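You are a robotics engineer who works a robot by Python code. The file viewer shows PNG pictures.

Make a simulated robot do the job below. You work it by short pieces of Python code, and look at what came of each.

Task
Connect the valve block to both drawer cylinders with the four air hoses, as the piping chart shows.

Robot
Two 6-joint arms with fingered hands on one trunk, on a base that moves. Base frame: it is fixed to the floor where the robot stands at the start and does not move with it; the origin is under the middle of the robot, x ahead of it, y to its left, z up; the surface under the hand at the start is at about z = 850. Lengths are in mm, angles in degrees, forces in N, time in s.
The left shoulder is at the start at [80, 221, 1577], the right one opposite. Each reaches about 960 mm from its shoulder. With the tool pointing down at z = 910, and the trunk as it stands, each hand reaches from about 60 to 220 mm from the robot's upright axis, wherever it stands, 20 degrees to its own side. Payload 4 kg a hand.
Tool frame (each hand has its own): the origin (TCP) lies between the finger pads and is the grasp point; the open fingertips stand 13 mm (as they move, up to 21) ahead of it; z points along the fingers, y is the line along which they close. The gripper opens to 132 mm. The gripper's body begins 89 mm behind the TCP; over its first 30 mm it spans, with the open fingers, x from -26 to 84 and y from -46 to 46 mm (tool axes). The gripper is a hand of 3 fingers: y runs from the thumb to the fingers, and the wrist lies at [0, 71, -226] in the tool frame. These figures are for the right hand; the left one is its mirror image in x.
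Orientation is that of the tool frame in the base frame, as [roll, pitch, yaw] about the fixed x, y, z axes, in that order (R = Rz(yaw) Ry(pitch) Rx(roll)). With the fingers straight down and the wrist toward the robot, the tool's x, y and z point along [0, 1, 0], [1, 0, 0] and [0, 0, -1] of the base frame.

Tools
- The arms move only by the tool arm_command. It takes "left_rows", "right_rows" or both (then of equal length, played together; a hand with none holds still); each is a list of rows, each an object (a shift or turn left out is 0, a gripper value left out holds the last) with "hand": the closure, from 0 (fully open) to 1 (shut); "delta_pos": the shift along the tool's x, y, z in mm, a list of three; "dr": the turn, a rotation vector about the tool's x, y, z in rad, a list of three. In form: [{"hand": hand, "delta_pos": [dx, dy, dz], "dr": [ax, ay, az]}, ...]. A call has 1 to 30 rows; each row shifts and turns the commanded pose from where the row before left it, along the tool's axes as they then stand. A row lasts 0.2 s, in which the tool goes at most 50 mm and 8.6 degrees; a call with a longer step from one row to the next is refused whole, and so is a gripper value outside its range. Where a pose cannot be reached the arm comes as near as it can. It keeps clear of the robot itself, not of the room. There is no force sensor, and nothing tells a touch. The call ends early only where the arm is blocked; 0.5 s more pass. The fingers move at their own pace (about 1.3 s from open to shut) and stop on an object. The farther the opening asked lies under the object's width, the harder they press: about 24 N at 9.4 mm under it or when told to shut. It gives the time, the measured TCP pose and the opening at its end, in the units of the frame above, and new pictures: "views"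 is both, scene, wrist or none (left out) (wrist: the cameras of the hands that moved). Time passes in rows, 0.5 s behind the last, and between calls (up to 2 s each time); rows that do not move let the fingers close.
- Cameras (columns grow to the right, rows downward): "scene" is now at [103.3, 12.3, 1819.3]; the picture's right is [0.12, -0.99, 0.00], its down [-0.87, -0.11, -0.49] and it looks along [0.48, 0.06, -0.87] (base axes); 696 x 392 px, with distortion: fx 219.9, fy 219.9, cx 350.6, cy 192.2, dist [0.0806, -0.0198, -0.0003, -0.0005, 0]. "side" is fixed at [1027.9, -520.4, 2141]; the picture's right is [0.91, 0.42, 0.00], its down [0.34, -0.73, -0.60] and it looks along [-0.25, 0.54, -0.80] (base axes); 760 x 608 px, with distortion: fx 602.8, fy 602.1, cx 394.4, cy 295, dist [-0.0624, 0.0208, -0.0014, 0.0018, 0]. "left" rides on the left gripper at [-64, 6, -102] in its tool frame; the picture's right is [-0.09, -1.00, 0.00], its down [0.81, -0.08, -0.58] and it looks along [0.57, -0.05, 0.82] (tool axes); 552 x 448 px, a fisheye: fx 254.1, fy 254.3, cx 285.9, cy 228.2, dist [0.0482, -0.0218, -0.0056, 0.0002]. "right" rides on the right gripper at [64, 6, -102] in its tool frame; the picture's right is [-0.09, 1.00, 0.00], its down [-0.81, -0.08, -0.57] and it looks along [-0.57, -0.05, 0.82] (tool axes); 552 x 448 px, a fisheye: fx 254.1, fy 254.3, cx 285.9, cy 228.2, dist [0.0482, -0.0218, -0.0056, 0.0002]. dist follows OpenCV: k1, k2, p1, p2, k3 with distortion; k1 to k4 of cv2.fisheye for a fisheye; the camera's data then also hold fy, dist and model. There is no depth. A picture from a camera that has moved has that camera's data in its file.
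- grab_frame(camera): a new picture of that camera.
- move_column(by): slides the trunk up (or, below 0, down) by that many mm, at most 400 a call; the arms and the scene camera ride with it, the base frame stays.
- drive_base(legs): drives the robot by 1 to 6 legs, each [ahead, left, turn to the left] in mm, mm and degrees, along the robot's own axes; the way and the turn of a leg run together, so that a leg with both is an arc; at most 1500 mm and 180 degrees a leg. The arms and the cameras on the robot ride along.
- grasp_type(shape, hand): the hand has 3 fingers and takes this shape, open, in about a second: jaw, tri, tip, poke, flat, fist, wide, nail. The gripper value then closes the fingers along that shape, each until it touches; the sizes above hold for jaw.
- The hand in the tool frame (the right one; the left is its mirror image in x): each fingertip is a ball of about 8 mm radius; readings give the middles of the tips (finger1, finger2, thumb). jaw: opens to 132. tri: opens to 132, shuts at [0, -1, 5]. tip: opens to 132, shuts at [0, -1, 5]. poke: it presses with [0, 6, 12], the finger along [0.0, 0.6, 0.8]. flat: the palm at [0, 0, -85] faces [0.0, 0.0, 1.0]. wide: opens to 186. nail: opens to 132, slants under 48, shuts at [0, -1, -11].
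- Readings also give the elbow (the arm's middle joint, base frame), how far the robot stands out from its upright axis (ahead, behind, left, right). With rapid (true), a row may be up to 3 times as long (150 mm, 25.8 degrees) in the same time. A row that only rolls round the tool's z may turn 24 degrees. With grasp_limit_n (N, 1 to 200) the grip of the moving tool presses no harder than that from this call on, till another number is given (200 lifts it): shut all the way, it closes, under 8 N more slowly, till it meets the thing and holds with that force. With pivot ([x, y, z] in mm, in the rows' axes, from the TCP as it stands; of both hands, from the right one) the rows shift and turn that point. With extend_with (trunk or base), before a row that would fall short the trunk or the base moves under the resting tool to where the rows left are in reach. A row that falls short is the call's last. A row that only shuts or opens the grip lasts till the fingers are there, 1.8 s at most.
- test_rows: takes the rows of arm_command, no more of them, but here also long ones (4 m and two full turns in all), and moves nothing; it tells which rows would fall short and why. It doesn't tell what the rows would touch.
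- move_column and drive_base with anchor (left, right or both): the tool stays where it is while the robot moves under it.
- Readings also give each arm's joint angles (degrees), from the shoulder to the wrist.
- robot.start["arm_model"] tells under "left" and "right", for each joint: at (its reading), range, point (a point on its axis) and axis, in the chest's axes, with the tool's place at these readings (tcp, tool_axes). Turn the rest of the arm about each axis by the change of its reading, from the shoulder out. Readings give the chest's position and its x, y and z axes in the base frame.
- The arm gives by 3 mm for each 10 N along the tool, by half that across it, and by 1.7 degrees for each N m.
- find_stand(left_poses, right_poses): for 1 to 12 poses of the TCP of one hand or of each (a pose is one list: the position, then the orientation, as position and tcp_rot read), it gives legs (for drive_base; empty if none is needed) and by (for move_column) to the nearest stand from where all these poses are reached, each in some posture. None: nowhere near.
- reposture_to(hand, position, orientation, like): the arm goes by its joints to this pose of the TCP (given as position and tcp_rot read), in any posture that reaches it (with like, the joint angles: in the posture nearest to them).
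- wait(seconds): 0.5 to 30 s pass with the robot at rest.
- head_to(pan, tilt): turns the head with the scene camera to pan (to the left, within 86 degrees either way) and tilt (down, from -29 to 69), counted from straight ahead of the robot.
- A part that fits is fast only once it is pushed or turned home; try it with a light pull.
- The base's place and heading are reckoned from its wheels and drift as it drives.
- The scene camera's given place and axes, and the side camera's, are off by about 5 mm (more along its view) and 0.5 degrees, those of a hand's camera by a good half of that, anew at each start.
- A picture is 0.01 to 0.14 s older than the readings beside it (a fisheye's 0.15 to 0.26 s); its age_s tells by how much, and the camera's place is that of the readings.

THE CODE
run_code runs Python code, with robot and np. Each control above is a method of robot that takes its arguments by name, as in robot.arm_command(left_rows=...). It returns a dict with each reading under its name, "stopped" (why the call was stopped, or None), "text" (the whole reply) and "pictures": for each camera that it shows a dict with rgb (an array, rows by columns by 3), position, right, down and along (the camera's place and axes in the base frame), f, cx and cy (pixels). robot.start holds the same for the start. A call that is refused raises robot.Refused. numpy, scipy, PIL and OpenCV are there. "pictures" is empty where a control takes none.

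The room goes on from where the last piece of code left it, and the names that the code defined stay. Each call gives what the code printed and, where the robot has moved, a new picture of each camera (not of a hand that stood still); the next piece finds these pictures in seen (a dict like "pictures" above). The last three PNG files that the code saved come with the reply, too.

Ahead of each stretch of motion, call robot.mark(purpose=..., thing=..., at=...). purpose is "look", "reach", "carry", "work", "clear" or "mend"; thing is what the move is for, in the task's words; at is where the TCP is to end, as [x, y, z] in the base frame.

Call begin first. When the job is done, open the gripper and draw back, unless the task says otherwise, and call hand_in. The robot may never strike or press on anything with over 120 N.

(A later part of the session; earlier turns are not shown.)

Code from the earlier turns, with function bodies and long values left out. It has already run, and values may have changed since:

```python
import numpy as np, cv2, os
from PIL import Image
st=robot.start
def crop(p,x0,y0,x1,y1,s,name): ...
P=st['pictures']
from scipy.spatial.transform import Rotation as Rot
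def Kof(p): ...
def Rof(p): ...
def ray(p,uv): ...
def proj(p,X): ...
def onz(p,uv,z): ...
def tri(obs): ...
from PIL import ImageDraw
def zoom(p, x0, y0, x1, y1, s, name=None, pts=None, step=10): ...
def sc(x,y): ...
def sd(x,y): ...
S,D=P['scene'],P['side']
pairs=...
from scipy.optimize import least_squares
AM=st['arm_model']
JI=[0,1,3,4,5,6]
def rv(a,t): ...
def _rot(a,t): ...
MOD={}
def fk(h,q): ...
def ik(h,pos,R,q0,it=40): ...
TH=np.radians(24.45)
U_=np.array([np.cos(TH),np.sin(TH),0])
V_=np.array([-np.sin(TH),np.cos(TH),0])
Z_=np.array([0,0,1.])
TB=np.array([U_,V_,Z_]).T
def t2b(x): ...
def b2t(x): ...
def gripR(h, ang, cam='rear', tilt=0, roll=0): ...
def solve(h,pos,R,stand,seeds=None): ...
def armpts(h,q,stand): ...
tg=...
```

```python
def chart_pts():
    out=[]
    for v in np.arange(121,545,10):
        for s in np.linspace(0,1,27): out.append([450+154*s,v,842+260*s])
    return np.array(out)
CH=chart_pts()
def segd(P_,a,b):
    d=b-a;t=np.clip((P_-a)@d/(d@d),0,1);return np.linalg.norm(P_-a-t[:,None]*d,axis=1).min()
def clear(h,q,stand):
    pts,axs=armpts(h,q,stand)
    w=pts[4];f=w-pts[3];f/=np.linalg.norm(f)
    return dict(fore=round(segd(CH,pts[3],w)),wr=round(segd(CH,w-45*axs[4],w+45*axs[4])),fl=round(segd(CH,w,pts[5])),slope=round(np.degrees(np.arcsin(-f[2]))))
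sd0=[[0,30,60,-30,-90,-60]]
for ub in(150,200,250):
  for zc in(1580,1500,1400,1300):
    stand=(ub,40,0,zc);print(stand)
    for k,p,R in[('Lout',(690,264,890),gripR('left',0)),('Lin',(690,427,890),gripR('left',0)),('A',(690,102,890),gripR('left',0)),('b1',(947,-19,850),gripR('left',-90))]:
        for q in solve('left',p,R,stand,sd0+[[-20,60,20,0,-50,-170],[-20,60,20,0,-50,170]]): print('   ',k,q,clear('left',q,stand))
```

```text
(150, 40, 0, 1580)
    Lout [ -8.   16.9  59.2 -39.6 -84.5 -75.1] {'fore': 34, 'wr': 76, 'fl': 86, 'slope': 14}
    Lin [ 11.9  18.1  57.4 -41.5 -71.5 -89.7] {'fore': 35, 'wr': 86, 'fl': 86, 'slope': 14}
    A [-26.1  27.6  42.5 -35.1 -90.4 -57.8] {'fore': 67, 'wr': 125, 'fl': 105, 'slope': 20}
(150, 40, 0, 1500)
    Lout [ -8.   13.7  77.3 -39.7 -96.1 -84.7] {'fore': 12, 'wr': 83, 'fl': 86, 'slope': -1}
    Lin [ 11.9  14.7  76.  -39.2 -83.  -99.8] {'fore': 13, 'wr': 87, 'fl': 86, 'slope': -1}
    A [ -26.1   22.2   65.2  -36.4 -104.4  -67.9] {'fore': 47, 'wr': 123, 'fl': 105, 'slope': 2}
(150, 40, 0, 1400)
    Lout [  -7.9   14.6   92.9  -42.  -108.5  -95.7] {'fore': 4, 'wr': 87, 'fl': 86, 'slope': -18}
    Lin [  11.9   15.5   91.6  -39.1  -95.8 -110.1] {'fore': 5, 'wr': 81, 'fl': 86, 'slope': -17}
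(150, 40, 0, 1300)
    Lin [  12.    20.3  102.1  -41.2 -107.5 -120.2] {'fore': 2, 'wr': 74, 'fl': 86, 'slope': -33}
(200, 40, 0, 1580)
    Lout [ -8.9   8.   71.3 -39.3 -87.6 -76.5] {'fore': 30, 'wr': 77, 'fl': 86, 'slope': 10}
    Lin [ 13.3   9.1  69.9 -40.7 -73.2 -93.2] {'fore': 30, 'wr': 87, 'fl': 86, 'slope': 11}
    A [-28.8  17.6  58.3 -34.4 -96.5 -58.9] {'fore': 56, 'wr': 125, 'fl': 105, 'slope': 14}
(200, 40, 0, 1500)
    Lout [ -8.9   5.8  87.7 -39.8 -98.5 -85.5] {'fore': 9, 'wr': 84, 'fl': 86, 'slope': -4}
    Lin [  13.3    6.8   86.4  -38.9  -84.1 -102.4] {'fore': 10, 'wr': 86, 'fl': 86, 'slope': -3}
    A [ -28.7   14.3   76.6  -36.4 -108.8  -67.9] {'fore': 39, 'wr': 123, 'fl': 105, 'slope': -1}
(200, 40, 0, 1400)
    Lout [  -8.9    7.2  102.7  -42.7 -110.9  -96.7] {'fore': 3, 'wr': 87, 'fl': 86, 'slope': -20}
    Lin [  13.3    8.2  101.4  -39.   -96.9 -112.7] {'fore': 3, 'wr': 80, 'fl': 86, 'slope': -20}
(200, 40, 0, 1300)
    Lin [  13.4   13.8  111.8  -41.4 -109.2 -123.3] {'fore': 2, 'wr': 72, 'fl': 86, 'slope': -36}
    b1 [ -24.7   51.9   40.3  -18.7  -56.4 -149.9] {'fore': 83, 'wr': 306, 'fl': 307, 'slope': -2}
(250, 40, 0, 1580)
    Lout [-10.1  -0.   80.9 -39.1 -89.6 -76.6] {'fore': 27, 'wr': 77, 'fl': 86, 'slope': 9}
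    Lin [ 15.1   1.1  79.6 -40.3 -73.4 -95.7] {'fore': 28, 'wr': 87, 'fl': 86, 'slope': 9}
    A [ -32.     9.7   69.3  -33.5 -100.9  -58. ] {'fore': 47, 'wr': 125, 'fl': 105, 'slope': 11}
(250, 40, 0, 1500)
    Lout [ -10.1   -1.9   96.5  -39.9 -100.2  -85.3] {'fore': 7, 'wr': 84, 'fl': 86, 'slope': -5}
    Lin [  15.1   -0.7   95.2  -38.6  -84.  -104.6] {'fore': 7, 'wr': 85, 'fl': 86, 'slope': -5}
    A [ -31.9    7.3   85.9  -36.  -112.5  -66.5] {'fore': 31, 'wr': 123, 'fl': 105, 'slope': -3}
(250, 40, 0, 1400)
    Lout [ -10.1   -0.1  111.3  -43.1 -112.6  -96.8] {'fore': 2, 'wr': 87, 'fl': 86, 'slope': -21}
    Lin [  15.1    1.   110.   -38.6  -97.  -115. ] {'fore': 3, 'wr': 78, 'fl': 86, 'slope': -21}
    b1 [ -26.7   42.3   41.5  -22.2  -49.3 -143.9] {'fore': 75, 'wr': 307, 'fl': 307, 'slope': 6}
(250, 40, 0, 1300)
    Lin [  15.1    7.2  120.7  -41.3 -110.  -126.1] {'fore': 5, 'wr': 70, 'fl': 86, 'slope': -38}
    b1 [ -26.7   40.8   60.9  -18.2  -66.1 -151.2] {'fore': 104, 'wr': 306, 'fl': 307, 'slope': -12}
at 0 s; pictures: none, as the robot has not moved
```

```python
def sheet(items,name,cols=2):
    ims=[zoom(*it[:6],step=(it[6] if len(it)>6 else 10),pts=(it[7] if len(it)>7 else None)) for it in items]
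    w=max(i.width for i in ims);h=max(i.height for i in ims);rows=(len(ims)+cols-1)//cols
    o=Image.new('RGB',(w*cols,h*rows))
    for k,i in enumerate(ims): o.paste(i,((k%cols)*w,(k//cols)*h))
    o.save(name)
sheet([(D,390,405,450,465,10),(D,390,455,450,515,10),(D,320,475,380,535,10),(D,390,155,450,215,10),(D,390,205,450,265,10),(D,390,275,450,335,10)],'a.png',3)
sheet([(D,390,340,450,400,10),(D,245,330,305,390,10),(D,470,295,530,355,10),(P['right'],75,35,135,95,10),(P['right'],205,235,265,295,10),(P['right'],495,100,555,160,10)],'b.png',3)
zoom(P['right'],325,160,380,215,20,'c.png',step=5)
```

```text
at 0 s; pictures: a.png, b.png, c.png
```

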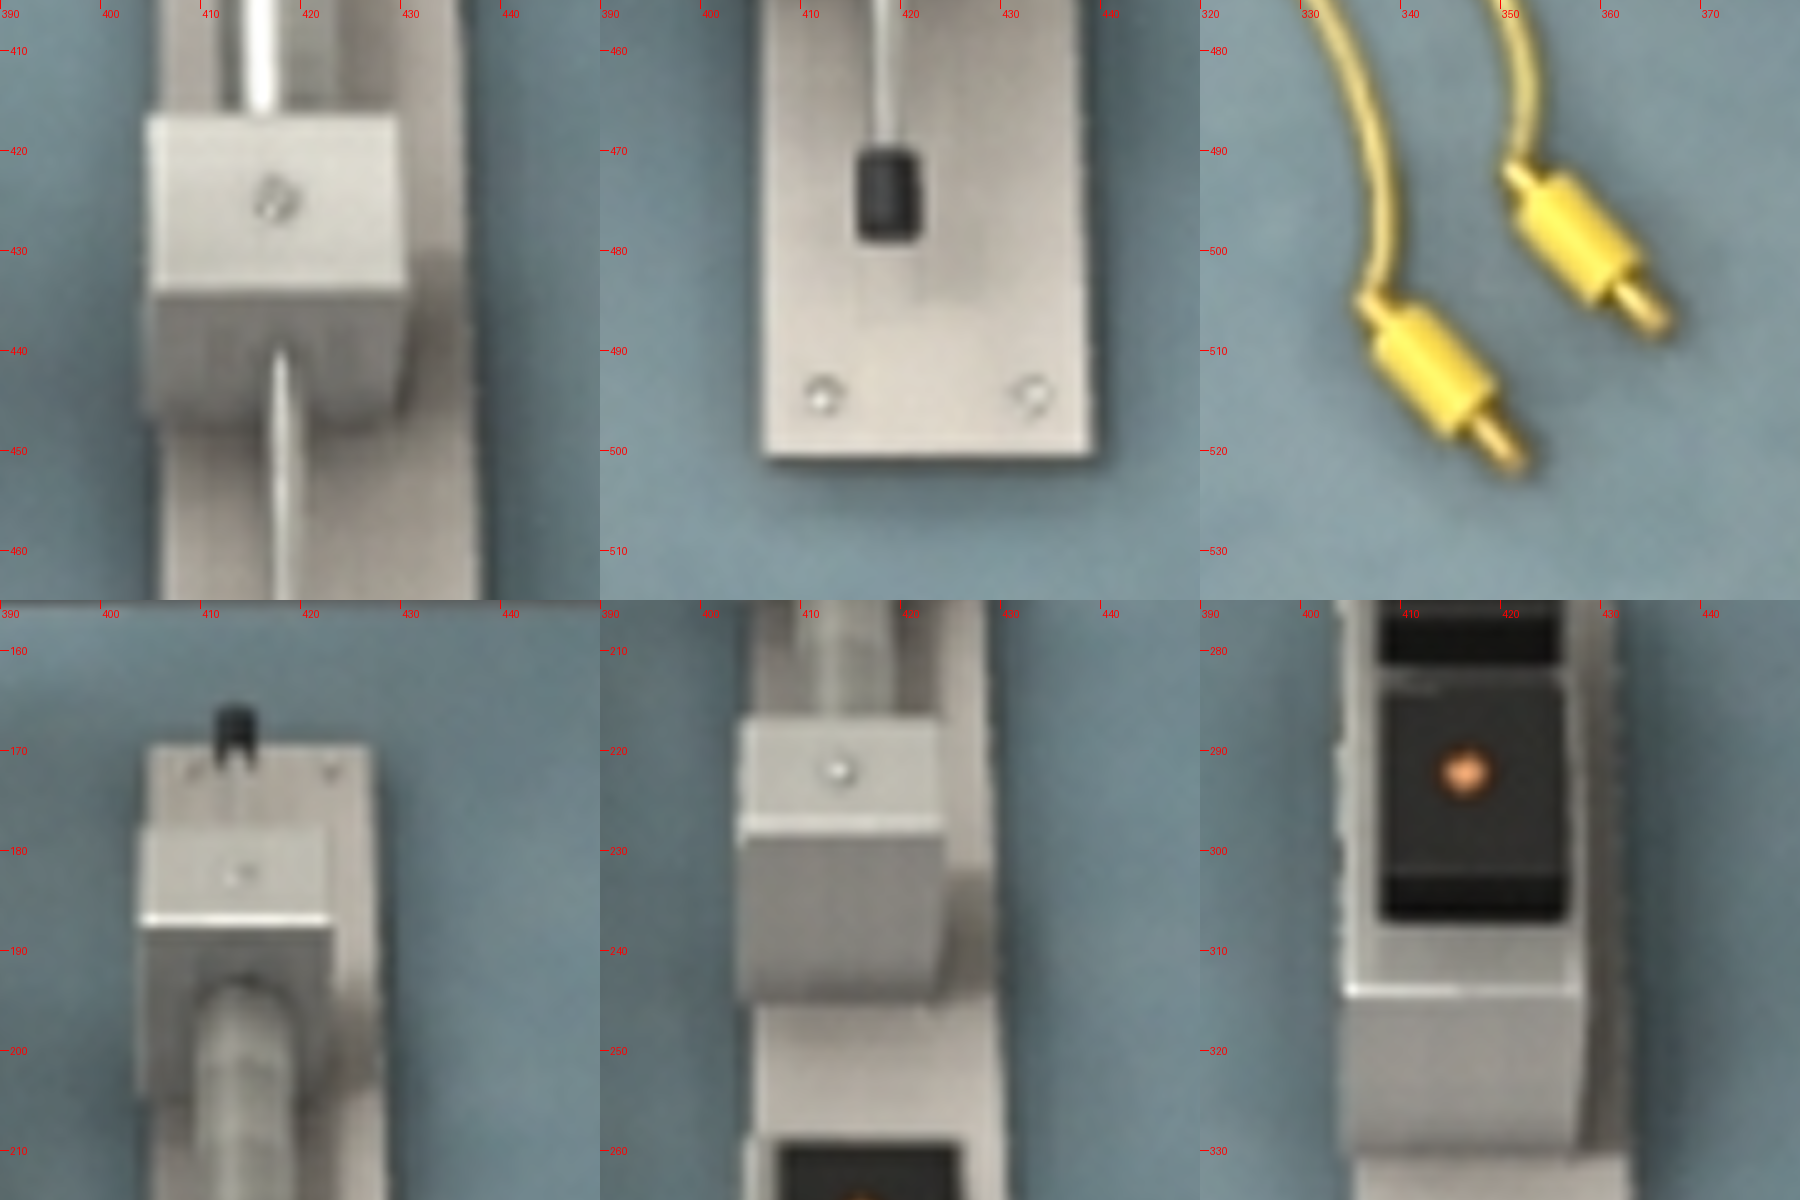

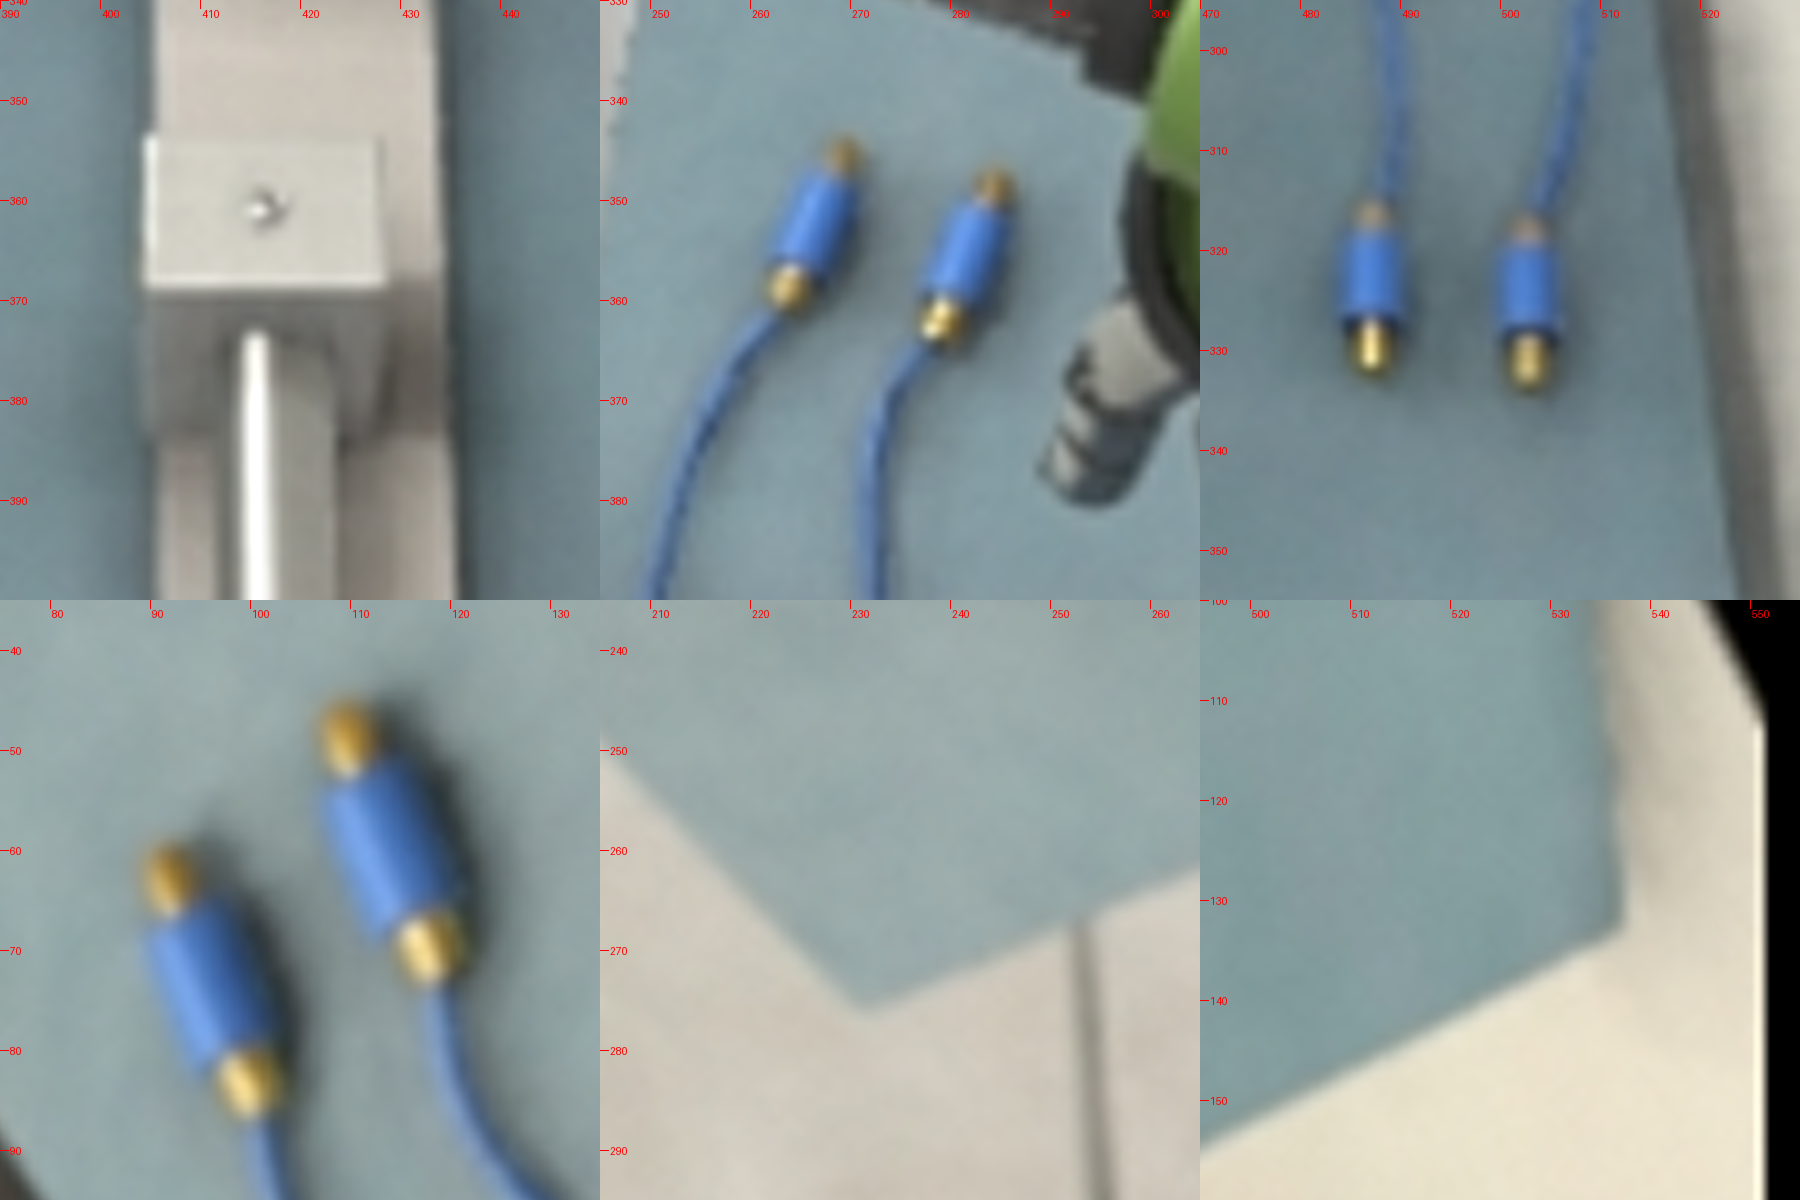

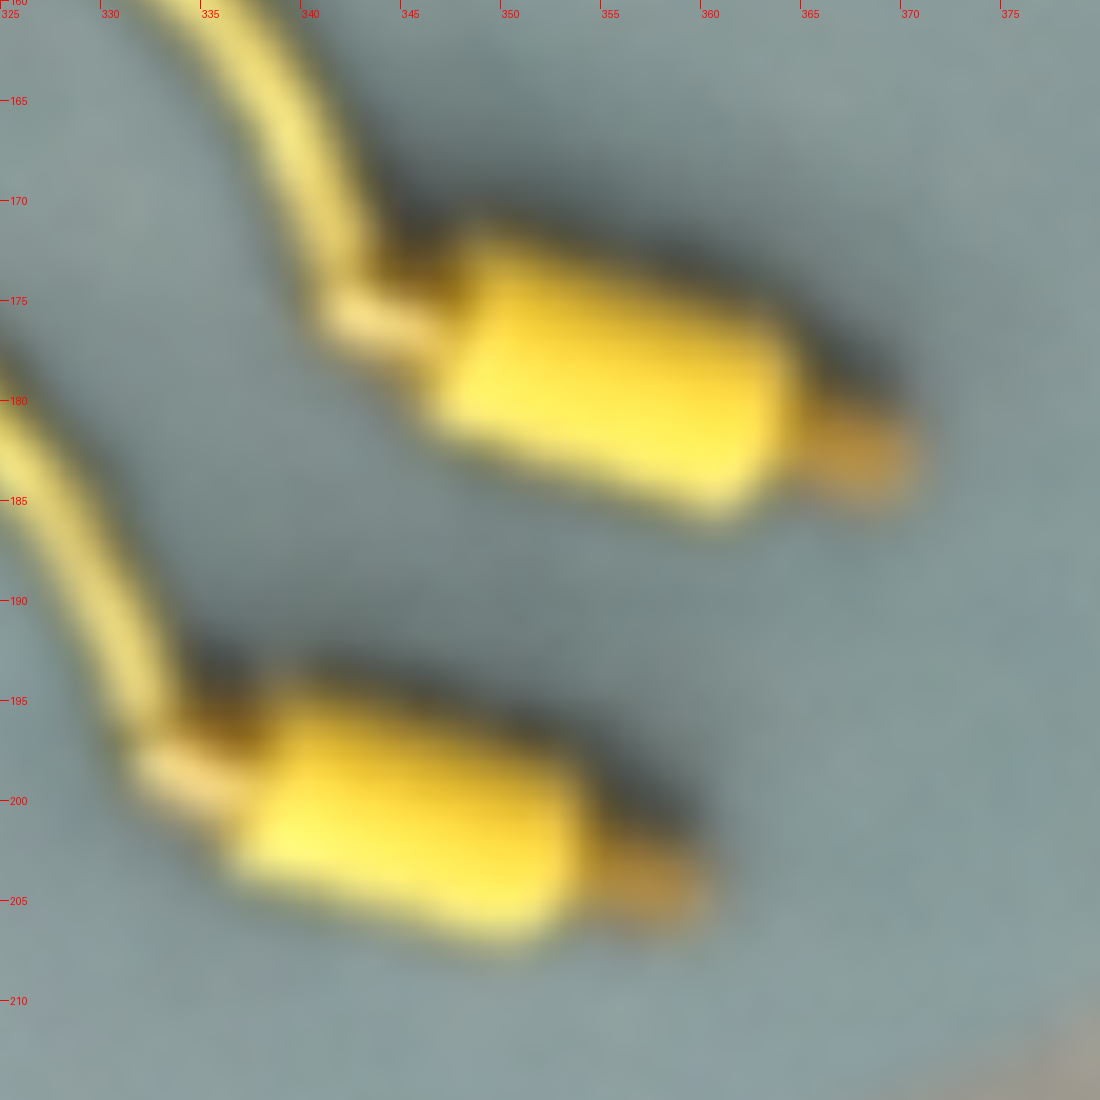

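```python
# rig frame: origin on the port-face plane, at the valve block's middle, z = base z; axes u (into the faces), v (left), z
PAR=dict(zt=(840,30),hp=(8,5),hb=(85,30),hv=(80,30),d=(56,10),w=(40,10),pw0=(0,10),pw1=(76,10),pl=(540,30),
 Ro=(-221,30),Ri=(-383,30),Lo=(221,30),Li=(383,30),vw=(90,20),ph=(50,20),ps=(40,5),
 tf=(-400,50),tb=(300,50),tr=(-600,50),tl=(610,50),
 x0=(650,50),y0=(340,50),a0=(24.45,3))
for c,(a,b) in dict(scene=(5,.5),side=(5,.5),left=(3,.3),right=(3,.3)).items():
    for i in range(3): PAR[f'{c}_t{i}']=(0,a*(1.6 if i==2 else 1)); PAR[f'{c}_r{i}']=(0,b)
FREE={}
def rigpt(n,g):
    if n in FREE: return np.array([g[n+'_u'],g[n+'_v'],g[n+'_z']])
    a=n.split('.')
    zt=g['zt']
    if a[0] in('Ro','Ri','Lo','Li'):
        v=g[a[0]]
        if a[1]=='s': return np.array([g['d']/2,v,zt+g['hb']+1])
        if a[1]=='port': return np.array([0,v,zt+g['ph']])
        return np.array([0 if a[1][0]=='f' else g['d'],v+(g['w']/2 if a[1][1]=='l' else -g['w']/2),zt+(g['hb'] if len(a[1])==2 else g['hp'])])
    if a[0] in 'ABCD': return np.array([0,g['ps']*(1.5-'ABCD'.index(a[0])),zt+g['ph']])
    if a[0]=='V': return np.array([0 if a[1][0]=='f' else g['d'],g['vw']*(1 if a[1][1]=='l' else -1),zt+(g['hv'] if len(a[1])==2 else g['hp'])])
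    if a[0]=='P': return np.array([g['pw0'] if a[1][0]=='f' else g['pw1'],g['pl']*(1 if a[1][1]=='l' else -1),zt+g['hp']])
    if a[0]=='T': return np.array([g['tf'] if a[1][0]=='f' else g['tb'],g['tl'] if a[1][1]=='l' else g['tr'],zt])
    raise KeyError(n)
def Rz(a):
    a=np.radians(a);return np.array([[np.cos(a),-np.sin(a),0],[np.sin(a),np.cos(a),0],[0,0,1]])
def r2b(X,g,s): return np.array(X,float)@Rz(g[f'a{s}']).T+np.array([g[f'x{s}'],g[f'y{s}'],0])
def b2r(X,g,s): return (np.array(X,float)-np.array([g[f'x{s}'],g[f'y{s}'],0]))@Rz(g[f'a{s}'])
def corr(p,cam,g):
    R=Rof(p);q=dict(p)
    q['position']=p['position']+R@np.array([g[f'{cam}_t{i}'] for i in range(3)])
    R=R@Rot.from_rotvec(np.radians([g[f'{cam}_r{i}'] for i in range(3)])).as_matrix()
    q['right'],q['down'],q['along']=R.T
    return q
def addfree(n,X,sig=(50,50,50)):
    FREE[n]=1
    for k,x,s in zip('uvz',X,sig): PAR[f'{n}_{k}']=(x,s)
VIEWS={}
def addview(name,p,cam,s,obs,sig=0.5): VIEWS[name]=dict(p=p,cam=cam,s=s,obs=obs,sig=sig)
EXTRA=[]
G={}
def bundle(verbose=True):
    global G,COV,KEYS
    KEYS=list(PAR);x0=np.array([G.get(k,PAR[k][0]) for k in KEYS],float);mu=np.array([PAR[k][0] for k in KEYS]);sg=np.array([PAR[k][1] for k in KEYS])
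    def res(x,show=False):
        g=dict(zip(KEYS,x));r=[(x-mu)/sg]
        for nm,v in VIEWS.items():
            if not v['obs']: continue
            pc=corr(v['p'],v['cam'],g);ns=list(v['obs'])
            e=np.atleast_2d(proj(pc,r2b([rigpt(n,g) for n in ns],g,v['s'])))-np.array([v['obs'][n] for n in ns])
            r.append(e.ravel()/v['sig'])
            if show: print(nm,'rms %.2f'%np.sqrt((e**2).mean()),{n:tuple(np.round(a,1)) for n,a in zip(ns,e) if np.abs(a).max()>1.5*v['sig']})
        for f in EXTRA: r.append(np.ravel(f(g)))
        return np.concatenate(r)
    o=least_squares(res,x0,loss='soft_l1',f_scale=2.0,x_scale='jac')
    G=dict(zip(KEYS,o.x));COV=np.linalg.inv(o.jac.T@o.jac)
    if verbose: res(o.x,True)
def show(keys=None):
    print('  '.join(f'{k}={G[k]:.2f}({np.sqrt(COV[i,i]):.2f})' for i,k in enumerate(KEYS) if keys is None or any(k.startswith(a) for a in keys)))
for n,X in dict(orL=(29,41,945),orR=(29,-41,945),y2a=(-99,-522,848),y2b=(-129,-551,848),b2a=(-308,-167,848),b2b=(-347,-157,848),b1a=(254,-64,848),b1b=(213,-61,848),y1a=(-163,-9,848),ctr=(-130,79,1100),ctl=(-130,498,1100),cbl=(-91,498,842),cbr=(-91,79,842)).items(): addfree(n,X)
addview('side0',D,'side',0,{'Ri.fl':(404.5,416.4),'Ri.bl':(429.8,416.4),'Ri.fr':(405,434),'Ri.br':(430.7,434),'Ri.s':(417.6,425),'P.fr':(406.2,500.6),'P.br':(439.3,500.6),'P.fl':(404.8,169.4),'P.bl':(427.2,169.4),
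 'Li.fl':(404,177.6),'Li.bl':(422.8,177.6),'Li.fr':(404,187.3),'Li.br':(423.1,187.3),'Li.s':(413.7,182.2),'Lo.fl':(404,216.7),'Lo.bl':(423.9,216.7),'Lo.fr':(404,228),'Lo.br':(424.3,228),'Lo.s':(414,222),'Lo.brb':(423.8,245.1),
 'V.fr':(404.3,314.3),'V.br':(428.2,314.3),'V.brb':(427.5,330.3),'orR':(416.5,292.2),'orL':(416.2,267),'Ro.fl':(404.3,353.5),'Ro.bl':(428,353.5),'Ro.fr':(404.5,368.7),'Ro.br':(428.7,368.7),'Ro.s':(416.4,360.9),
 'y2a':(358,498.9),'y2b':(343.6,512.2),'b2a':(281.8,355.6),'b2b':(266.6,352.5),'b1a':(502.8,323.4),'b1b':(487.1,322.3),'y1a':(343,304.8),
 'T.fr':(213.6,537.2),'T.br':(548.7,540.2),'T.bl':tuple(sd(860,172)),'T.fl':tuple(sd(215,170)),'ctr':(351,213.5),'ctl':tuple(sd(438,36)),'cbr':(371.6,280.3),'cbl':tuple(sd(498,229))},0.4)
addview('scene0',S,'scene',0,{'orL':(286.8,172),'orR':(303.6,168),'Ri.s':(370.1,154.9),'Ro.s':(339.8,162.1),'Lo.s':tuple(sc(538,293)),'Li.s':tuple(sc(369,333)),'Ro.bl':(335,159),'Ro.br':(342.7,157.3),'V.br':(313.7,164.2),'V.bl':(276.6,172.7),'V.fl':(279,182.3),'V.fr':(316,172.8),
 'T.fr':(443.8,224.8),'T.bl':tuple(sc(198,224)),'ctr':tuple(sc(645,292)),'cbr':(288.3,206),'b2a':(349.4,231),'b2b':(349.7,239.8),'y1a':(308.8,212.7),'b1b':(304,152),'b1a':tuple(sc(783,122)),'y2a':tuple(sc(1225,253)),'y2b':tuple(sc(1259,267)),
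 'A':(286.5,184.3),'B':(294.7,182.3),'C':(302.8,180.3),'D':(311,178.3),'Ro.port':(341.8,170.4)},0.5)
def rz(x,y): return (300+x/6,y/6)
addview('right0',P['right'],'right',0,{'Ri.fl':rz(570,302),'Ri.bl':rz(814,208),'Ri.fr':rz(653,505),'Ri.br':rz(888,411),'Ri.s':rz(737,355),'Ri.port':rz(544,401),'Ri.flb':rz(450,315),'Ri.frb':rz(522,482),'P.fr':rz(692,918),'P.br':rz(911,816),
 'y2a':(355.3,178.8),'y2b':(345.4,201.2),'b2a':(114.2,59.3),'b2b':(96.4,73.6),'T.fr':(231.2,276.8),'T.br':(537.8,133)},0.5)
def lz(x,y): return (150+x/5,y/5)
addview('left0',P['left'],'left',0,{'Li.br':lz(153,144),'Li.fr':lz(331,55),'Li.fl':lz(383,174),'Li.bl':lz(204,263),'Li.s':lz(263,155),'P.bl':lz(364,602),'P.fl':lz(552,525),'cbl':lz(786,388),'ctl':lz(1190,377)},0.6)
EXTRA.append(lambda g:[(g[n+'_z']-g['zt']-9)/1.0 for n in('y2a','y2b','b2a','b2b','b1a','b1b','y1a')])
bundle();show()
```

```text
side0 rms 0.26 {'V.br': (np.float64(-1.0), np.float64(-0.0)), 'V.brb': (np.float64(-1.4), np.float64(0.6))}
scene0 rms 0.28 {'T.fr': (np.float64(0.7), np.float64(-0.9))}
right0 rms 0.36 {'Ri.flb': (np.float64(-1.2), np.float64(0.1))}
left0 rms 0.23 {}
zt=845.80(3.88)  hp=12.17(1.08)  hb=84.26(1.11)  hv=85.98(1.72)  d=55.67(0.44)  w=40.92(0.41)  pw0=3.11(0.57)  pw1=73.51(0.72)  pl=520.26(2.34)  Ro=-219.75(1.19)  Ri=-380.03(1.74)  Lo=221.03(1.30)  Li=380.44(1.78)  vw=88.73(0.97)  ph=51.24(1.74)  ps=40.30(1.11)  tf=-399.44(2.05)  tb=298.37(1.65)  tr=-599.13(2.73)  tl=596.38(3.08)  x0=648.87(2.27)  y0=331.45(2.45)  a0=24.70(0.16)  scene_t0=0.49(3.52)  scene_r0=0.29(0.22)  scene_t1=-0.72(4.06)  scene_r1=0.17(0.17)  scene_t2=-2.55(3.91)  scene_r2=-0.06(0.17)  side_t0=0.20(3.57)  side_r0=-0.11(0.11)  side_t1=1.26(3.40)  side_r1=-0.34(0.13)  side_t2=3.78(5.50)  side_r2=0.06(0.16)  left_t0=0.84(2.50)  left_r0=-0.00(0.28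)  left_t1=0.39(2.63)  left_r1=0.02(0.24)  left_t2=1.08(3.28)  left_r2=0.09(0.25)  right_t0=0.75(2.27)  right_r0=0.19(0.18)  right_t1=0.19(2.35)  right_r1=-0.13(0.17)  right_t2=0.17(2.95)  right_r2=0.03(0.15)  orL_u=30.05(1.05)  orL_v=41.27(2.25)  orL_z=954.88(4.44)  orR_u=29.69(1.02)  orR_v=-38.70(2.11)  orR_z=954.71(4.45)  y2a_u=-99.38(0.81)  y2a_v=-517.21(2.39)  y2a_z=854.90(3.93)  y2b_u=-128.72(0.92)  y2b_v=-545.94(2.52)  y2b_z=854.94(3.93)  b2a_u=-303.71(1.64)  b2a_v=-162.48(1.36)  b2a_z=854.96(3.95)  b2b_u=-343.18(1.83)  b2b_v=-154.07(1.37)  b2b_z=854.81(3.95)  b1a_u=252.94(1.62)  b1a_v=-63.52(1.57)  b1a_z=854.88(4.00)  b1b_u=213.02(1.47)  b1b_v=-59.86(1.49)  b1b_z=854.81(3.99)  y1a_u=-160.21(1.27)  y1a_v=-5.94(1.44)  y1a_z=855.02(3.98)  ctr_u=-127.82(1.15)  ctr_v=81.17(2.13)  ctr_z=1106.74(3.65)  ctl_u=-138.65(1.23)  ctl_v=505.22(2.41)  ctl_z=1085.84(3.65)  cbl_u=-88.32(1.05)  cbl_v=502.24(2.59)  cbl_z=845.82(4.58)  cbr_u=-88.40(1.16)  cbr_v=81.93(2.54)  cbr_z=847.63(5.09)
at 0 s; pictures: none, as the robot has not moved
```

```python
from scipy.interpolate import CubicSpline, PchipInterpolator
led,_=tri([(corr(S,'scene',G),(373.8,314.2)),(corr(D,'side',G),(202.7,463.7))]);print('base top',led)
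Dc=corr(D,'side',G);Sc=corr(S,'scene',G)
print('column',onz(Dc,[(153,437),(199,376)],led[2]),'base rim',onz(Sc,[(352,295),(390,322),(313,318)],led[2]))
print('legs',b2r(onz(Sc,[(395,258),(257,305)],0),G,0),b2r(onz(Dc,[(298,602)],0),G,0))
hb1=b2r(onz(Dc,[(487.3,315),(488.5,300),(488,285),(490,274),(497,269),(505,270.5),(509.5,278),(509.5,292),(507,306),(504,316)],849),G,0);print(hb1,np.linalg.norm(np.diff(hb1,axis=0),axis=1).sum())
print('wall foot',b2r(onz(Dc,[(504,590)],0),G,0))
CUR={}   # commanded poses, base frame
LAST=dict(st)
def Rm(rpy): return Rot.from_euler('xyz',rpy,degrees=True).as_matrix()
def meas(h,r=None):
    r=r or LAST; return np.array(r[h+'_position'],float),Rm(r[h+'_tcp_rot'])
def sync():
    for h in('left','right'): CUR[h]=meas(h)
sync()
def noseang(h,R): 
    n=R[:,0]*(1 if h=='left' else -1);return np.degrees(np.arctan2(n[1],n[0]))
def path(h,wps,n=None,vmax=42,amax=7.5,start=None,ease=2.5):
    # wps: list of (pos,R) in the base frame; one smooth curve through them, eased at both ends
    p0,R0=start or CUR[h]
    Ps=[p0]+[np.array(w[0],float) for w in wps];Rs=[R0]+[w[1] for w in wps]
    rvs=[Rot.from_matrix(Rs[i+1]@Rs[i].T).as_rotvec() for i in range(len(wps))]
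    L=[max(np.linalg.norm(Ps[i+1]-Ps[i])/vmax,np.degrees(np.linalg.norm(rvs[i]))/amax,1e-3) for i in range(len(wps))]
    s=np.r_[0,np.cumsum(L)]
    f=PchipInterpolator(s,np.array(Ps)) 
    def at(t):
        i=min(np.searchsorted(s,t,'right')-1,len(wps)-1)
        return f(t),Rot.from_rotvec(rvs[i]*(t-s[i])/L[i]).as_matrix()@Rs[i]
    ts=np.linspace(0,s[-1],400);pp=[at(t) for t in ts]
    c=np.r_[0,np.cumsum([max(np.linalg.norm(pp[i+1][0]-pp[i][0])/vmax,np.degrees(Rot.from_matrix(pp[i+1][1]@pp[i][1].T).magnitude())/amax,1e-9) for i in range(399)])]
    def prof(n): 
        k=np.arange(n)+.5;return np.minimum(1,np.minimum(k,n-k)/ease+.1)
    if n is None:
        n=1
        while prof(n).sum()<c[-1]: n+=1
    w=prof(n);cc=np.cumsum(w)/w.sum()*c[-1]
    return [at(np.interp(x,c,ts)) for x in cc]
def torows(h,poses,hand=None,start=None):
    p,R=start or CUR[h];rows=[]
    for i,(p1,R1) in enumerate(poses):
        r=dict(delta_pos=[float(x) for x in R.T@(p1-p)],dr=[float(x) for x in Rot.from_matrix(R.T@R1).as_rotvec()])
        if hand is not None:
            v=hand[i] if hasattr(hand,'__len__') else hand
            if v is not None: r['hand']=float(v)
        rows.append(r);p,R=p1,R1
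    return rows
STAND=0
def RP(h,x,ang,tilt=0,roll=0,s=None):
    s=STAND if s is None else s
    return r2b(x,G,s),Rz(G[f'a{s}'])@gripR(h,ang,'rear',tilt,roll)
def rigpose(h,pose=None):
    p,R=pose or meas(h);Rr=Rz(G[f'a{STAND}']).T@R
    return b2r(p,G,STAND),round(noseang(h,Rr),2),np.round(np.degrees(Rr[:2,2]),2)
def status(hs=('left','right')):
    print('t',LAST['time_s'],'stopped',LAST['stopped'],'base',LAST['robot x, y, heading'],'chest',LAST['chest position'])
    for h in hs:
        p,R=meas(h)
        print(h,'rig',*rigpose(h),'err',p-CUR[h][0],np.round(np.degrees(Rot.from_matrix(R@CUR[h][1].T).as_rotvec()),2).tolist(),'w',LAST[h+'_gripper_width'],LAST[h+'_fingertips'],LAST[h+'_joint angles'])
def go(plan,views='none',**kw):
    # plan: {hand:(poses,hand values)}
    global LAST
    a={h+'_rows':torows(h,*v) for h,v in plan.items()}
    r=robot.arm_command(**a,**({} if views=='none' else dict(views=views)),**kw);LAST=r
    for h,v in plan.items(): CUR[h]=v[0][-1]
    if r['stopped']: print('STOPPED',r['text'])
    status(list(plan));return r
def test(plan):
    r=robot.test_rows(**{h+'_rows':torows(h,*v) for h,v in plan.items()});print(r['text'])
def chartpts():
    return np.array([[-282+154*s,v,G['zt']+4+258*s] for v in np.linspace(81,503,43) for s in np.linspace(0,1,27)])
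def sim(h,poses,chest=None,q0=None,every=3,s=None):
    s=STAND if s is None else s
    c,Rc=chest or (np.array(LAST['chest position']),np.array(LAST['chest axes']).T)
    q=np.array(LAST[h+'_joint angles'])[JI] if q0 is None else q0
    C=r2b(chartpts(),G,s)
    for i,(p,R) in enumerate(poses):
        q,e=ik(h,(p-c)@Rc,Rc.T@R,q)
        _,_,pts,axs=fk(h,q);pts=pts@Rc.T+c;axs=axs@Rc.T;w=pts[4];f=(w-pts[3])/np.linalg.norm(w-pts[3])
        cx=64 if h=='right' else -64
        cl=dict(up=segd(C,pts[1],pts[2])-55,elb=segd(C,pts[2],pts[3])-55,fore=segd(C,pts[3],w-75*f)-30,wr=min(segd(C,w-75*f,w)-42,segd(C,w-30*axs[4],w+30*axs[4])-42),
                hand=min(segd(C,w,p+R@[0,0,-110])-50,segd(C,p+R@[0,0,-110],p)-45,segd(C,p+R@[cx,6,-102],p+R@[cx,6,-125])-25))
        k=min(cl,key=cl.get)
        if i%every==0 or i==len(poses)-1 or e>1 or cl[k]<25: print(i,b2r(p,G,s),q,'err %.1f'%e,'chart',k,round(cl[k]))
    return q
R0l=gripR('left',0)
pl=path('left',[((545,450,1195),gripR('left',0)),((650,220,1150),gripR('left',-55)),((697,90,1040),gripR('left',-90))],vmax=45)
pr=path('right',[((555,-529,1100),gripR('right',-48))],n=len(pl))
print(len(pl));sim('left',pl);sim('right',pr)
test({'left':(pl,),'right':(pr,)})
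```

```text
base top [ 145.4 -135.5  253.3]
column [[ -63.5 -133.2  253.3]
 [ -60.6  127.5  253.3]] base rim [[ 232.6   11.1  253.3]
 [ 119.3 -233.6  253.3]
 [  81.7  231.3  253.3]]
legs [[-342.7 -538.9    0. ]
 [-340.5  542.8    0. ]] [-340.  -583.5    0. ]
[[216.6 -32.7 849. ]
 [223.9  15.8 849. ]
 [226.8  66.2 849. ]
 [235.6 104.3 849. ]
 [256.4 122.1 849. ]
 [278.  116.8 849. ]
 [287.6  90.5 849. ]
 [282.5  42.6 849. ]
 [271.   -3.6 849. ]
 [259.8 -35.8 849. ]] 346.0351068410413
wall foot [ 332.2 -541.7    0. ]
27
0 [ -35.3  528.7 1205.6] [  56.    61.7   34.3  -37.1 -114.8  -68.5] err 0.0 chart hand 92
1 [ -36.1  507.9 1205.5] [  54.2   56.2   45.2  -39.5 -115.   -75.1] err 10.7 chart hand 89
2 [ -37.2  478.  1205.3] [  51.6   50.6   56.1  -41.9 -115.   -82.8] err 16.4 chart hand 88
3 [ -38.3  447.8 1204.9] [  49.    46.2   64.6  -43.6 -115.   -89.5] err 16.6 chart hand 87
4 [ -39.2  417.4 1204.4] [  46.2   42.4   71.6  -44.6 -115.   -95.3] err 13.8 chart hand 86
5 [ -40.1  386.8 1203.8] [  43.3   39.1   77.5  -45.1 -115.  -100.5] err 9.3 chart hand 85
6 [ -40.9  356.  1203. ] [  40.3   36.2   82.6  -45.2 -115.  -105.1] err 3.7 chart hand 84
9 [ -43.   262.3 1199.9] [  30.6   29.4   94.   -43.6 -111.8 -116.5] err 0.0 chart hand 80
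12 [ -44.6  167.1 1195.8] [  20.5   25.1  100.3  -40.  -107.  -125.4] err 0.0 chart hand 76
15 [ -44.6   68.  1187.3] [  10.2   23.4  101.5  -35.2 -100.9 -132.6] err 0.0 chart hand 71
18 [ -43.8  -33.6 1168.8] [   0.8   23.8   97.4  -29.3  -92.3 -139.3] err 0.0 chart hand 110
21 [ -47.  -127.5 1138.8] [  -6.5   25.3   89.6  -22.1  -81.2 -148. ] err 0.0 chart hand 181
24 [ -54.1 -212.6 1068.8] [ -12.    27.7   73.9  -13.6  -63.9 -159. ] err 0.0 chart elb 208
26 [ -57.2 -239.5 1040. ] [ -13.5   29.5   66.1  -10.3  -56.9 -163.9] err 0.0 chart elb 211
0 [-149.5 -390.7 1106.2] [ -11.5   65.8    9.2    7.7 -114.4   11.7] err 20.6 chart hand 403
2 [-169.9 -414.9 1105.8] [ -9.4  87.2   2.   -3.4 115.    0.3] err 719.0 chart hand 425
3 [-181.8 -429.1 1105.5] [ -7.7  74.8   2.   -6.7 115.   -5.1] err 650.1 chart hand 438
4 [-193.8 -443.4 1105.3] [ -6.   71.4   2.   -8.7 115.   -8.8] err 633.7 chart hand 452
5 [-205.7 -457.6 1105. ] [ -4.6  70.2   2.   -9.2 115.  -10.9] err 629.0 chart hand 467
6 [-217.7 -471.9 1104.8] [ -3.4  69.7   2.   -7.7 115.  -10.6] err 628.5 chart hand 482
7 [-229.6 -486.1 1104.5] [ -2.9  69.4   2.   -3.1 115.   -6.7] err 629.1 chart hand 497
8 [-241.6 -500.4 1104.3] [ -3.4  69.2   2.    6.  115.    2.6] err 625.7 chart hand 512
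9 [-253.5 -514.6 1104. ] [ -5.2  69.7   2.   23.6 115.   21.5] err 601.4 chart hand 528
10 [-265.5 -528.9 1103.8] [ -4.9  71.9   4.4 109.  115.  107.8] err 327.0 chart hand 544
11 [-277.4 -543.1 1103.5] [  2.6  40.   61.7 159.7 115.  148.2] err 122.6 chart hand 561
12 [-289.4 -557.3 1103.3] [  4.2  39.1  63.  157.  115.  143.6] err 118.1 chart elb 575
13 [-301.3 -571.6 1103. ] [  5.7  38.3  64.1 154.5 115.  139.3] err 112.1 chart elb 584
14 [-313.3 -585.8 1102.8] [  7.3  37.5  65.  152.2 115.  135. ] err 105.1 chart elb 593
15 [-325.3 -600.1 1102.5] [  9.   36.9  65.8 150.1 115.  131. ] err 97.0 chart elb 601
16 [-337.2 -614.3 1102.3] [ 10.7  36.3  66.5 148.2 115.  127.1] err 88.2 chart elb 610
17 [-349.2 -628.6 1102. ] [ 12.4  35.8  67.  146.6 115.  123.4] err 78.7 chart elb 618
18 [-361.1 -642.8 1101.8] [ 14.1  35.4  67.4 145.1 115.  119.8] err 68.7 chart elb 625
19 [-373.1 -657.1 1101.5] [ 15.9  35.   67.7 143.8 115.  116.4] err 58.3 chart elb 632
20 [-385.  -671.3 1101.3] [ 17.6  34.8  67.9 142.7 115.  113.2] err 47.4 chart up 639
21 [-397.  -685.5 1101. ] [ 19.4  34.6  68.  141.8 115.  110.1] err 36.3 chart up 645
22 [-408.9 -699.8 1100.8] [ 21.2  34.6  67.9 141.  115.  107.1] err 25.0 chart up 652
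23 [-420.9 -714.  1100.5] [ 22.9  34.6  67.7 140.4 115.  104.3] err 13.4 chart up 659
24 [-432.8 -728.3 1100.3] [ 24.6  34.8  67.4 139.9 115.  101.6] err 1.7 chart up 666
26 [-444.8 -742.5 1100. ] [ 26.3  35.   67.  139.5 113.   99. ] err 0.0 chart up 674
left hand would fall short: row 2, 3, 4, 25, 26, 27 (row 2: joint 5 at its end (1 is at the shoulder); short by 22.0 mm and 5.0 degrees; another posture of the arm reaches the last pose; with extend_with the robot looks for a place from which the rows are in reach)
right hand would fall short: row 2, 3, 4, 5, 6, 7, 8, 9, 10, 11, 12, 13, 14, 15, 16, 17, 18, 19, 20, 21, 22, 23, 24, 25, 26 (row 2: joint 3 at its end (1 is at the shoulder); short by 7.0 mm and 1.0 degrees; another posture of the arm reaches the last pose; with extend_with the robot looks for a place from which the rows are in reach)
left fingertips at the last pose, as now bent (base frame): [[623.0, 100.0, 1037.0], [623.0, 76.0, 1037.0], [772.0, 88.0, 1038.0]]
right fingertips at the last pose, as now bent (base frame): [[598.0, -472.0, 1096.0], [614.0, -490.0, 1096.0], [495.0, -581.0, 1096.0]]
at 0 s; pictures: scene, side
```

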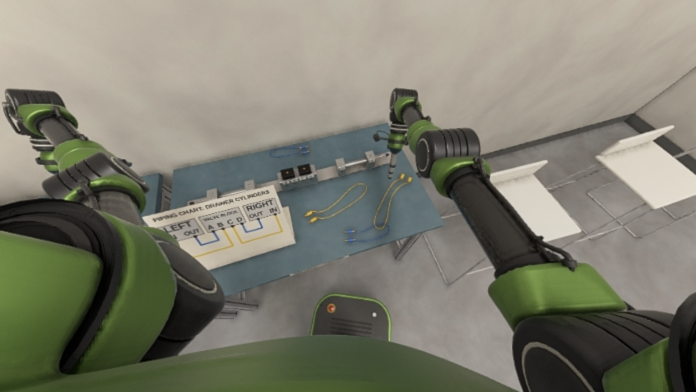

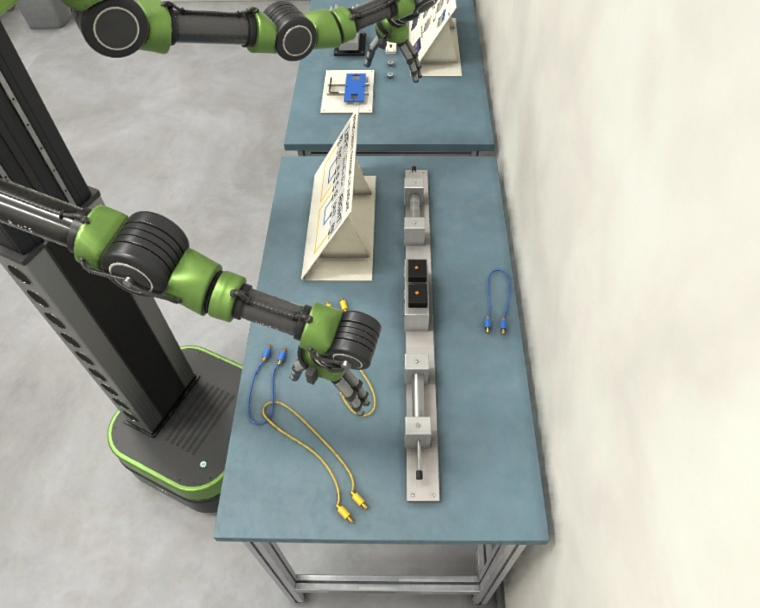

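```python
def chest(): return np.array(LAST['chest position']),np.array(LAST['chest axes']).T
def qnow(h): return np.array(LAST[h+'_joint angles'])[JI]
def qfor(h,pose,seed,ch=None):
    c,Rc=ch or chest();q,e=ik(h,(np.array(pose[0])-c)@Rc,Rc.T@pose[1],seed,80)
    if e>0.5: print('IK err',e,q)
    return q
def jway(h,goal,seed,fr=(.2,.4,.6,.8),q0=None):
    c,Rc=chest();q0=qnow(h) if q0 is None else q0;q1=qfor(h,goal,seed);out=[]
    for f in fr:
        p,R,_,_=fk(h,q0+(q1-q0)*f);out.append((Rc@p+c,Rc@R))
    return out+[(np.array(goal[0],float),goal[1])]
wl=jway('left',((693,90,1050),gripR('left',-90)),[-13,30,66,-10,-57,-164])
wr=jway('right',((520,-529,1070),gripR('right',-30)),[25,30,60,-38,-95,-70])
pl=path('left',wl,vmax=46);pr=path('right',wr,n=len(pl))
print(len(pl));sim('left',pl,every=2);sim('right',pr)
test({'left':(pl,),'right':(pr,)})
print([round(np.linalg.norm(a[0]-b[0])) for a,b in zip(pl,pr)])
```

```text
27
0 [ -28.7  528.2 1203.1] [  55.8   64.4   28.6  -35.7 -112.6  -66.4] err 0.0 chart hand 95
2 [   3.6  474.3 1189.2] [  51.1   60.9   33.7  -34.7 -110.1  -73.7] err 0.0 chart hand 110
4 [  34.1  409.9 1173.4] [  45.8   57.7   38.   -32.7 -106.4  -81.8] err 0.0 chart hand 130
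6 [  56.1  344.9 1157.9] [  40.6   54.7   41.6  -30.6 -102.2  -89.6] err 0.0 chart hand 146
8 [  71.2  276.8 1142.8] [ 35.   52.1  44.3 -28.7 -97.8 -97. ] err 0.0 chart hand 157
10 [  78.2  209.2 1128.4] [  29.5   49.5   47.   -26.3  -93.4 -104.6] err 0.0 chart hand 162
12 [  77.7  143.8 1114.8] [  24.    46.7   50.2  -24.5  -89.  -112.2] err 0.0 chart hand 161
14 [  71.7   78.6 1101.8] [  18.4   44.2   52.6  -22.4  -84.4 -119.8] err 0.0 chart elb 150
16 [  57.5   17.  1089.7] [  12.8   41.2   56.1  -20.1  -80.1 -127.8] err 0.0 chart elb 142
18 [  39.5  -43.1 1078.3] [   7.    38.2   59.3  -18.2  -75.5 -135.5] err 0.0 chart elb 145
20 [  17.3 -101.7 1068.2] [   1.3   35.9   61.5  -15.8  -70.8 -143.6] err 0.0 chart elb 157
22 [ -10.3 -157.7 1059.9] [  -4.6   32.8   65.   -13.9  -66.  -151.5] err 0.0 chart elb 176
24 [ -42.8 -211.6 1052.9] [ -10.6   30.    67.8  -11.5  -61.2 -159.8] err 0.0 chart elb 200
26 [ -60.8 -237.8 1050. ] [ -13.6   28.8   69.   -10.1  -59.  -164.2] err 0.0 chart elb 213
0 [-145.5 -392.6 1104.6] [ -11.4   71.     2.     7.1 -107.7   10.3] err 5.9 chart hand 404
1 [-144.5 -407.  1100.9] [ -10.3   70.7    2.     5.6 -106.5    7.2] err 4.0 chart hand 417
2 [-144.1 -427.7 1095.7] [  -8.6   69.6    2.     3.5 -105.4    2.9] err 4.6 chart hand 435
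3 [-145.4 -448.4 1090.8] [  -6.9   62.5   14.5    1.5 -111.2   -1.4] err 3.7 chart hand 454
6 [-164.2 -507.9 1078. ] [  -1.6   53.9   30.    -5.  -112.7  -16.1] err 0.0 chart hand 511
9 [-189.5 -565.9 1068.4] [   3.8   49.4   37.4  -11.2 -109.9  -30.6] err 0.0 chart hand 570
12 [-228.8 -615.4 1061.9] [   8.6   45.1   44.3  -17.7 -107.9  -44.1] err 0.0 chart elb 606
15 [-278.3 -655.7 1059.8] [  13.4   40.    53.2  -23.5 -106.6  -57.5] err 0.0 chart elb 627
18 [-334.2 -686.8 1059.5] [  17.9   35.3   61.2  -29.1 -105.3  -69.9] err 0.0 chart elb 640
21 [-393.8 -710.  1060.9] [  22.1   31.1   68.1  -34.4 -103.8  -81.7] err 0.0 chart up 649
24 [-455.6 -724.9 1067.3] [  26.1   26.8   75.4  -39.5 -102.4  -93. ] err 0.0 chart up 653
26 [-476.6 -727.9 1070. ] [  27.5   25.2   78.   -41.  -101.7  -96.7] err 0.0 chart elb 654
every row is in reach
left fingertips at the last pose, as now bent (base frame): [[618.0, 99.0, 1046.0], [618.0, 75.0, 1046.0], [767.0, 88.0, 1047.0]]
right fingertips at the last pose, as now bent (base frame): [[543.0, -461.0, 1066.0], [564.0, -473.0, 1066.0], [479.0, -596.0, 1067.0]]
[933, 927, 919, 910, 902, 893, 884, 874, 864, 854, 843, 832, 820, 808, 796, 783, 771, 758, 745, 731, 717, 703, 689, 674, 659, 648, 643]
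at 0 s; pictures: scene, side
```

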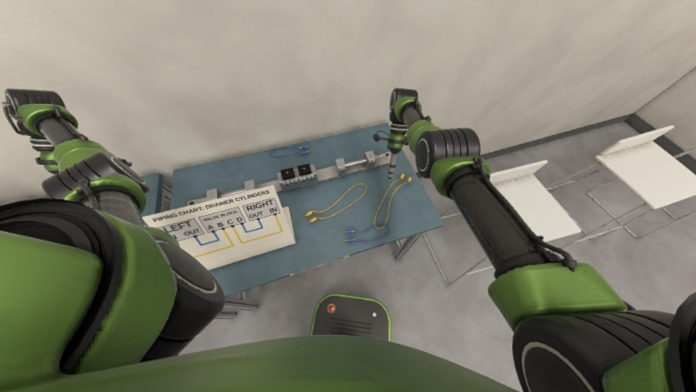

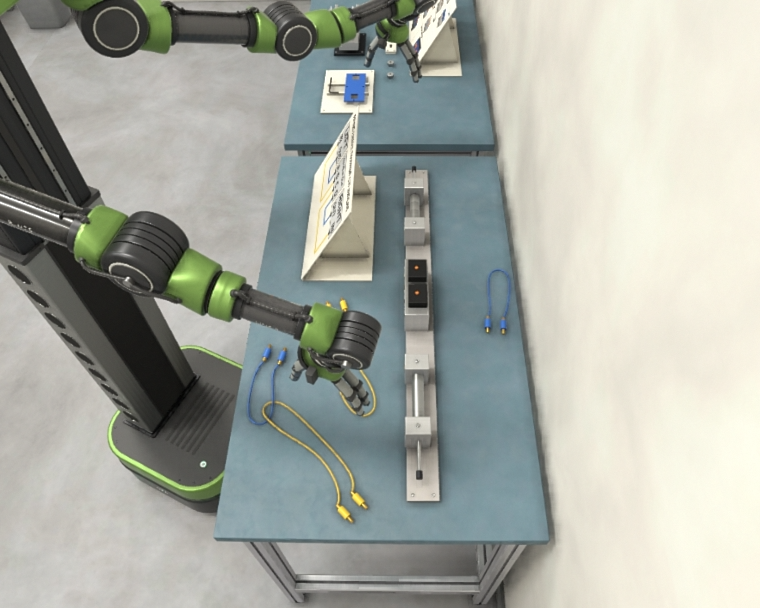

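```python
def chest(h=None):
    c,Rc=np.array(LAST['chest position']),np.array(LAST['chest axes']).T
    if h: c=meas(h)[0]-Rc@fk(h,qnow(h))[0]
    return c,Rc
def jway(h,goal,seed,fr=(.2,.4,.6,.8),q0=None):
    c,Rc=chest(h);q0=qnow(h) if q0 is None else q0;q1=qfor(h,goal,seed,(c,Rc));out=[]
    for f in fr:
        p,R,_,_=fk(h,q0+(q1-q0)*f);out.append((Rc@p+c,Rc@R))
    return out+[(np.array(goal[0],float),goal[1])]
wl=jway('left',((660,85,1050),gripR('left',-90)),[-13,30,66,-10,-57,-164])
wr=jway('right',((520,-529,1070),gripR('right',-30)),[25,30,60,-38,-95,-70])
pl=path('left',wl,vmax=46);pr=path('right',wr,n=len(pl))
t=robot.test_rows(left_rows=torows('left',pl),right_rows=torows('right',pr));print(t['text'])
sim('left',pl,chest('left'),every=9)
if 'every row is in reach' in t['text']:
    robot.mark(purpose='reach',thing='blue air hose behind the valve block',at=[660,85,1050])
    hv=[None]*12+list(np.linspace(0.08,0.76,10))+[0.76]*(len(pl)-22)
    r=go({'left':(pl,hv),'right':(pr,hv)})
```

```text
every row is in reach
left fingertips at the last pose, as now bent (base frame): [[585.0, 95.0, 1046.0], [585.0, 71.0, 1046.0], [734.0, 83.0, 1048.0]]
right fingertips at the last pose, as now bent (base frame): [[543.0, -461.0, 1066.0], [564.0, -473.0, 1066.0], [479.0, -596.0, 1067.0]]
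0 [ -28.3  527.9 1202.6] [  55.9   62.6   32.8  -36.4 -114.5  -68. ] err 0.0 chart hand 95
9 [  74.6  234.3 1128.6] [  31.4   48.8   48.9  -27.8  -96.9 -100.6] err 0.0 chart hand 159
18 [  18.4  -48.2 1072.9] [   5.7   33.7   66.8  -18.7  -78.6 -135.1] err 0.0 chart hand 133
26 [ -92.9 -228.6 1050. ] [ -15.3   23.1   78.6  -11.   -63.2 -163.2] err 0.0 chart elb 217
t 6.8 stopped None base [3.8, 0.1, -0.1] chest [4.6, -2.0, 1577.8]
left rig [ -93.8 -230.6 1052. ] -114.7 [0.1 0.2] err [ 0.  -2.3  2. ] [0.2, -0.0, 0.0] w 32.9 [[-12.0, 24.3, 5.1], [12.0, 24.3, 5.0], [-0.7, -25.4, 3.6]] [-15.2, 22.9, 0.0, 78.7, -11.1, -63.0, -163.2]
right rig [-479.9 -727.2 1072.3] -54.8 [-0.1  0.2] err [-3.3 -0.7  2.3] [0.1, 0.17, -0.1] w 31.4 [[11.8, 23.1, 5.0], [-12.5, 24.1, 5.4], [0.7, -24.6, 4.6]] [27.8, 24.4, 0.0, 79.8, -41.1, -102.3, -97.4]
at 7 s; pictures: scene, right, left, side
```

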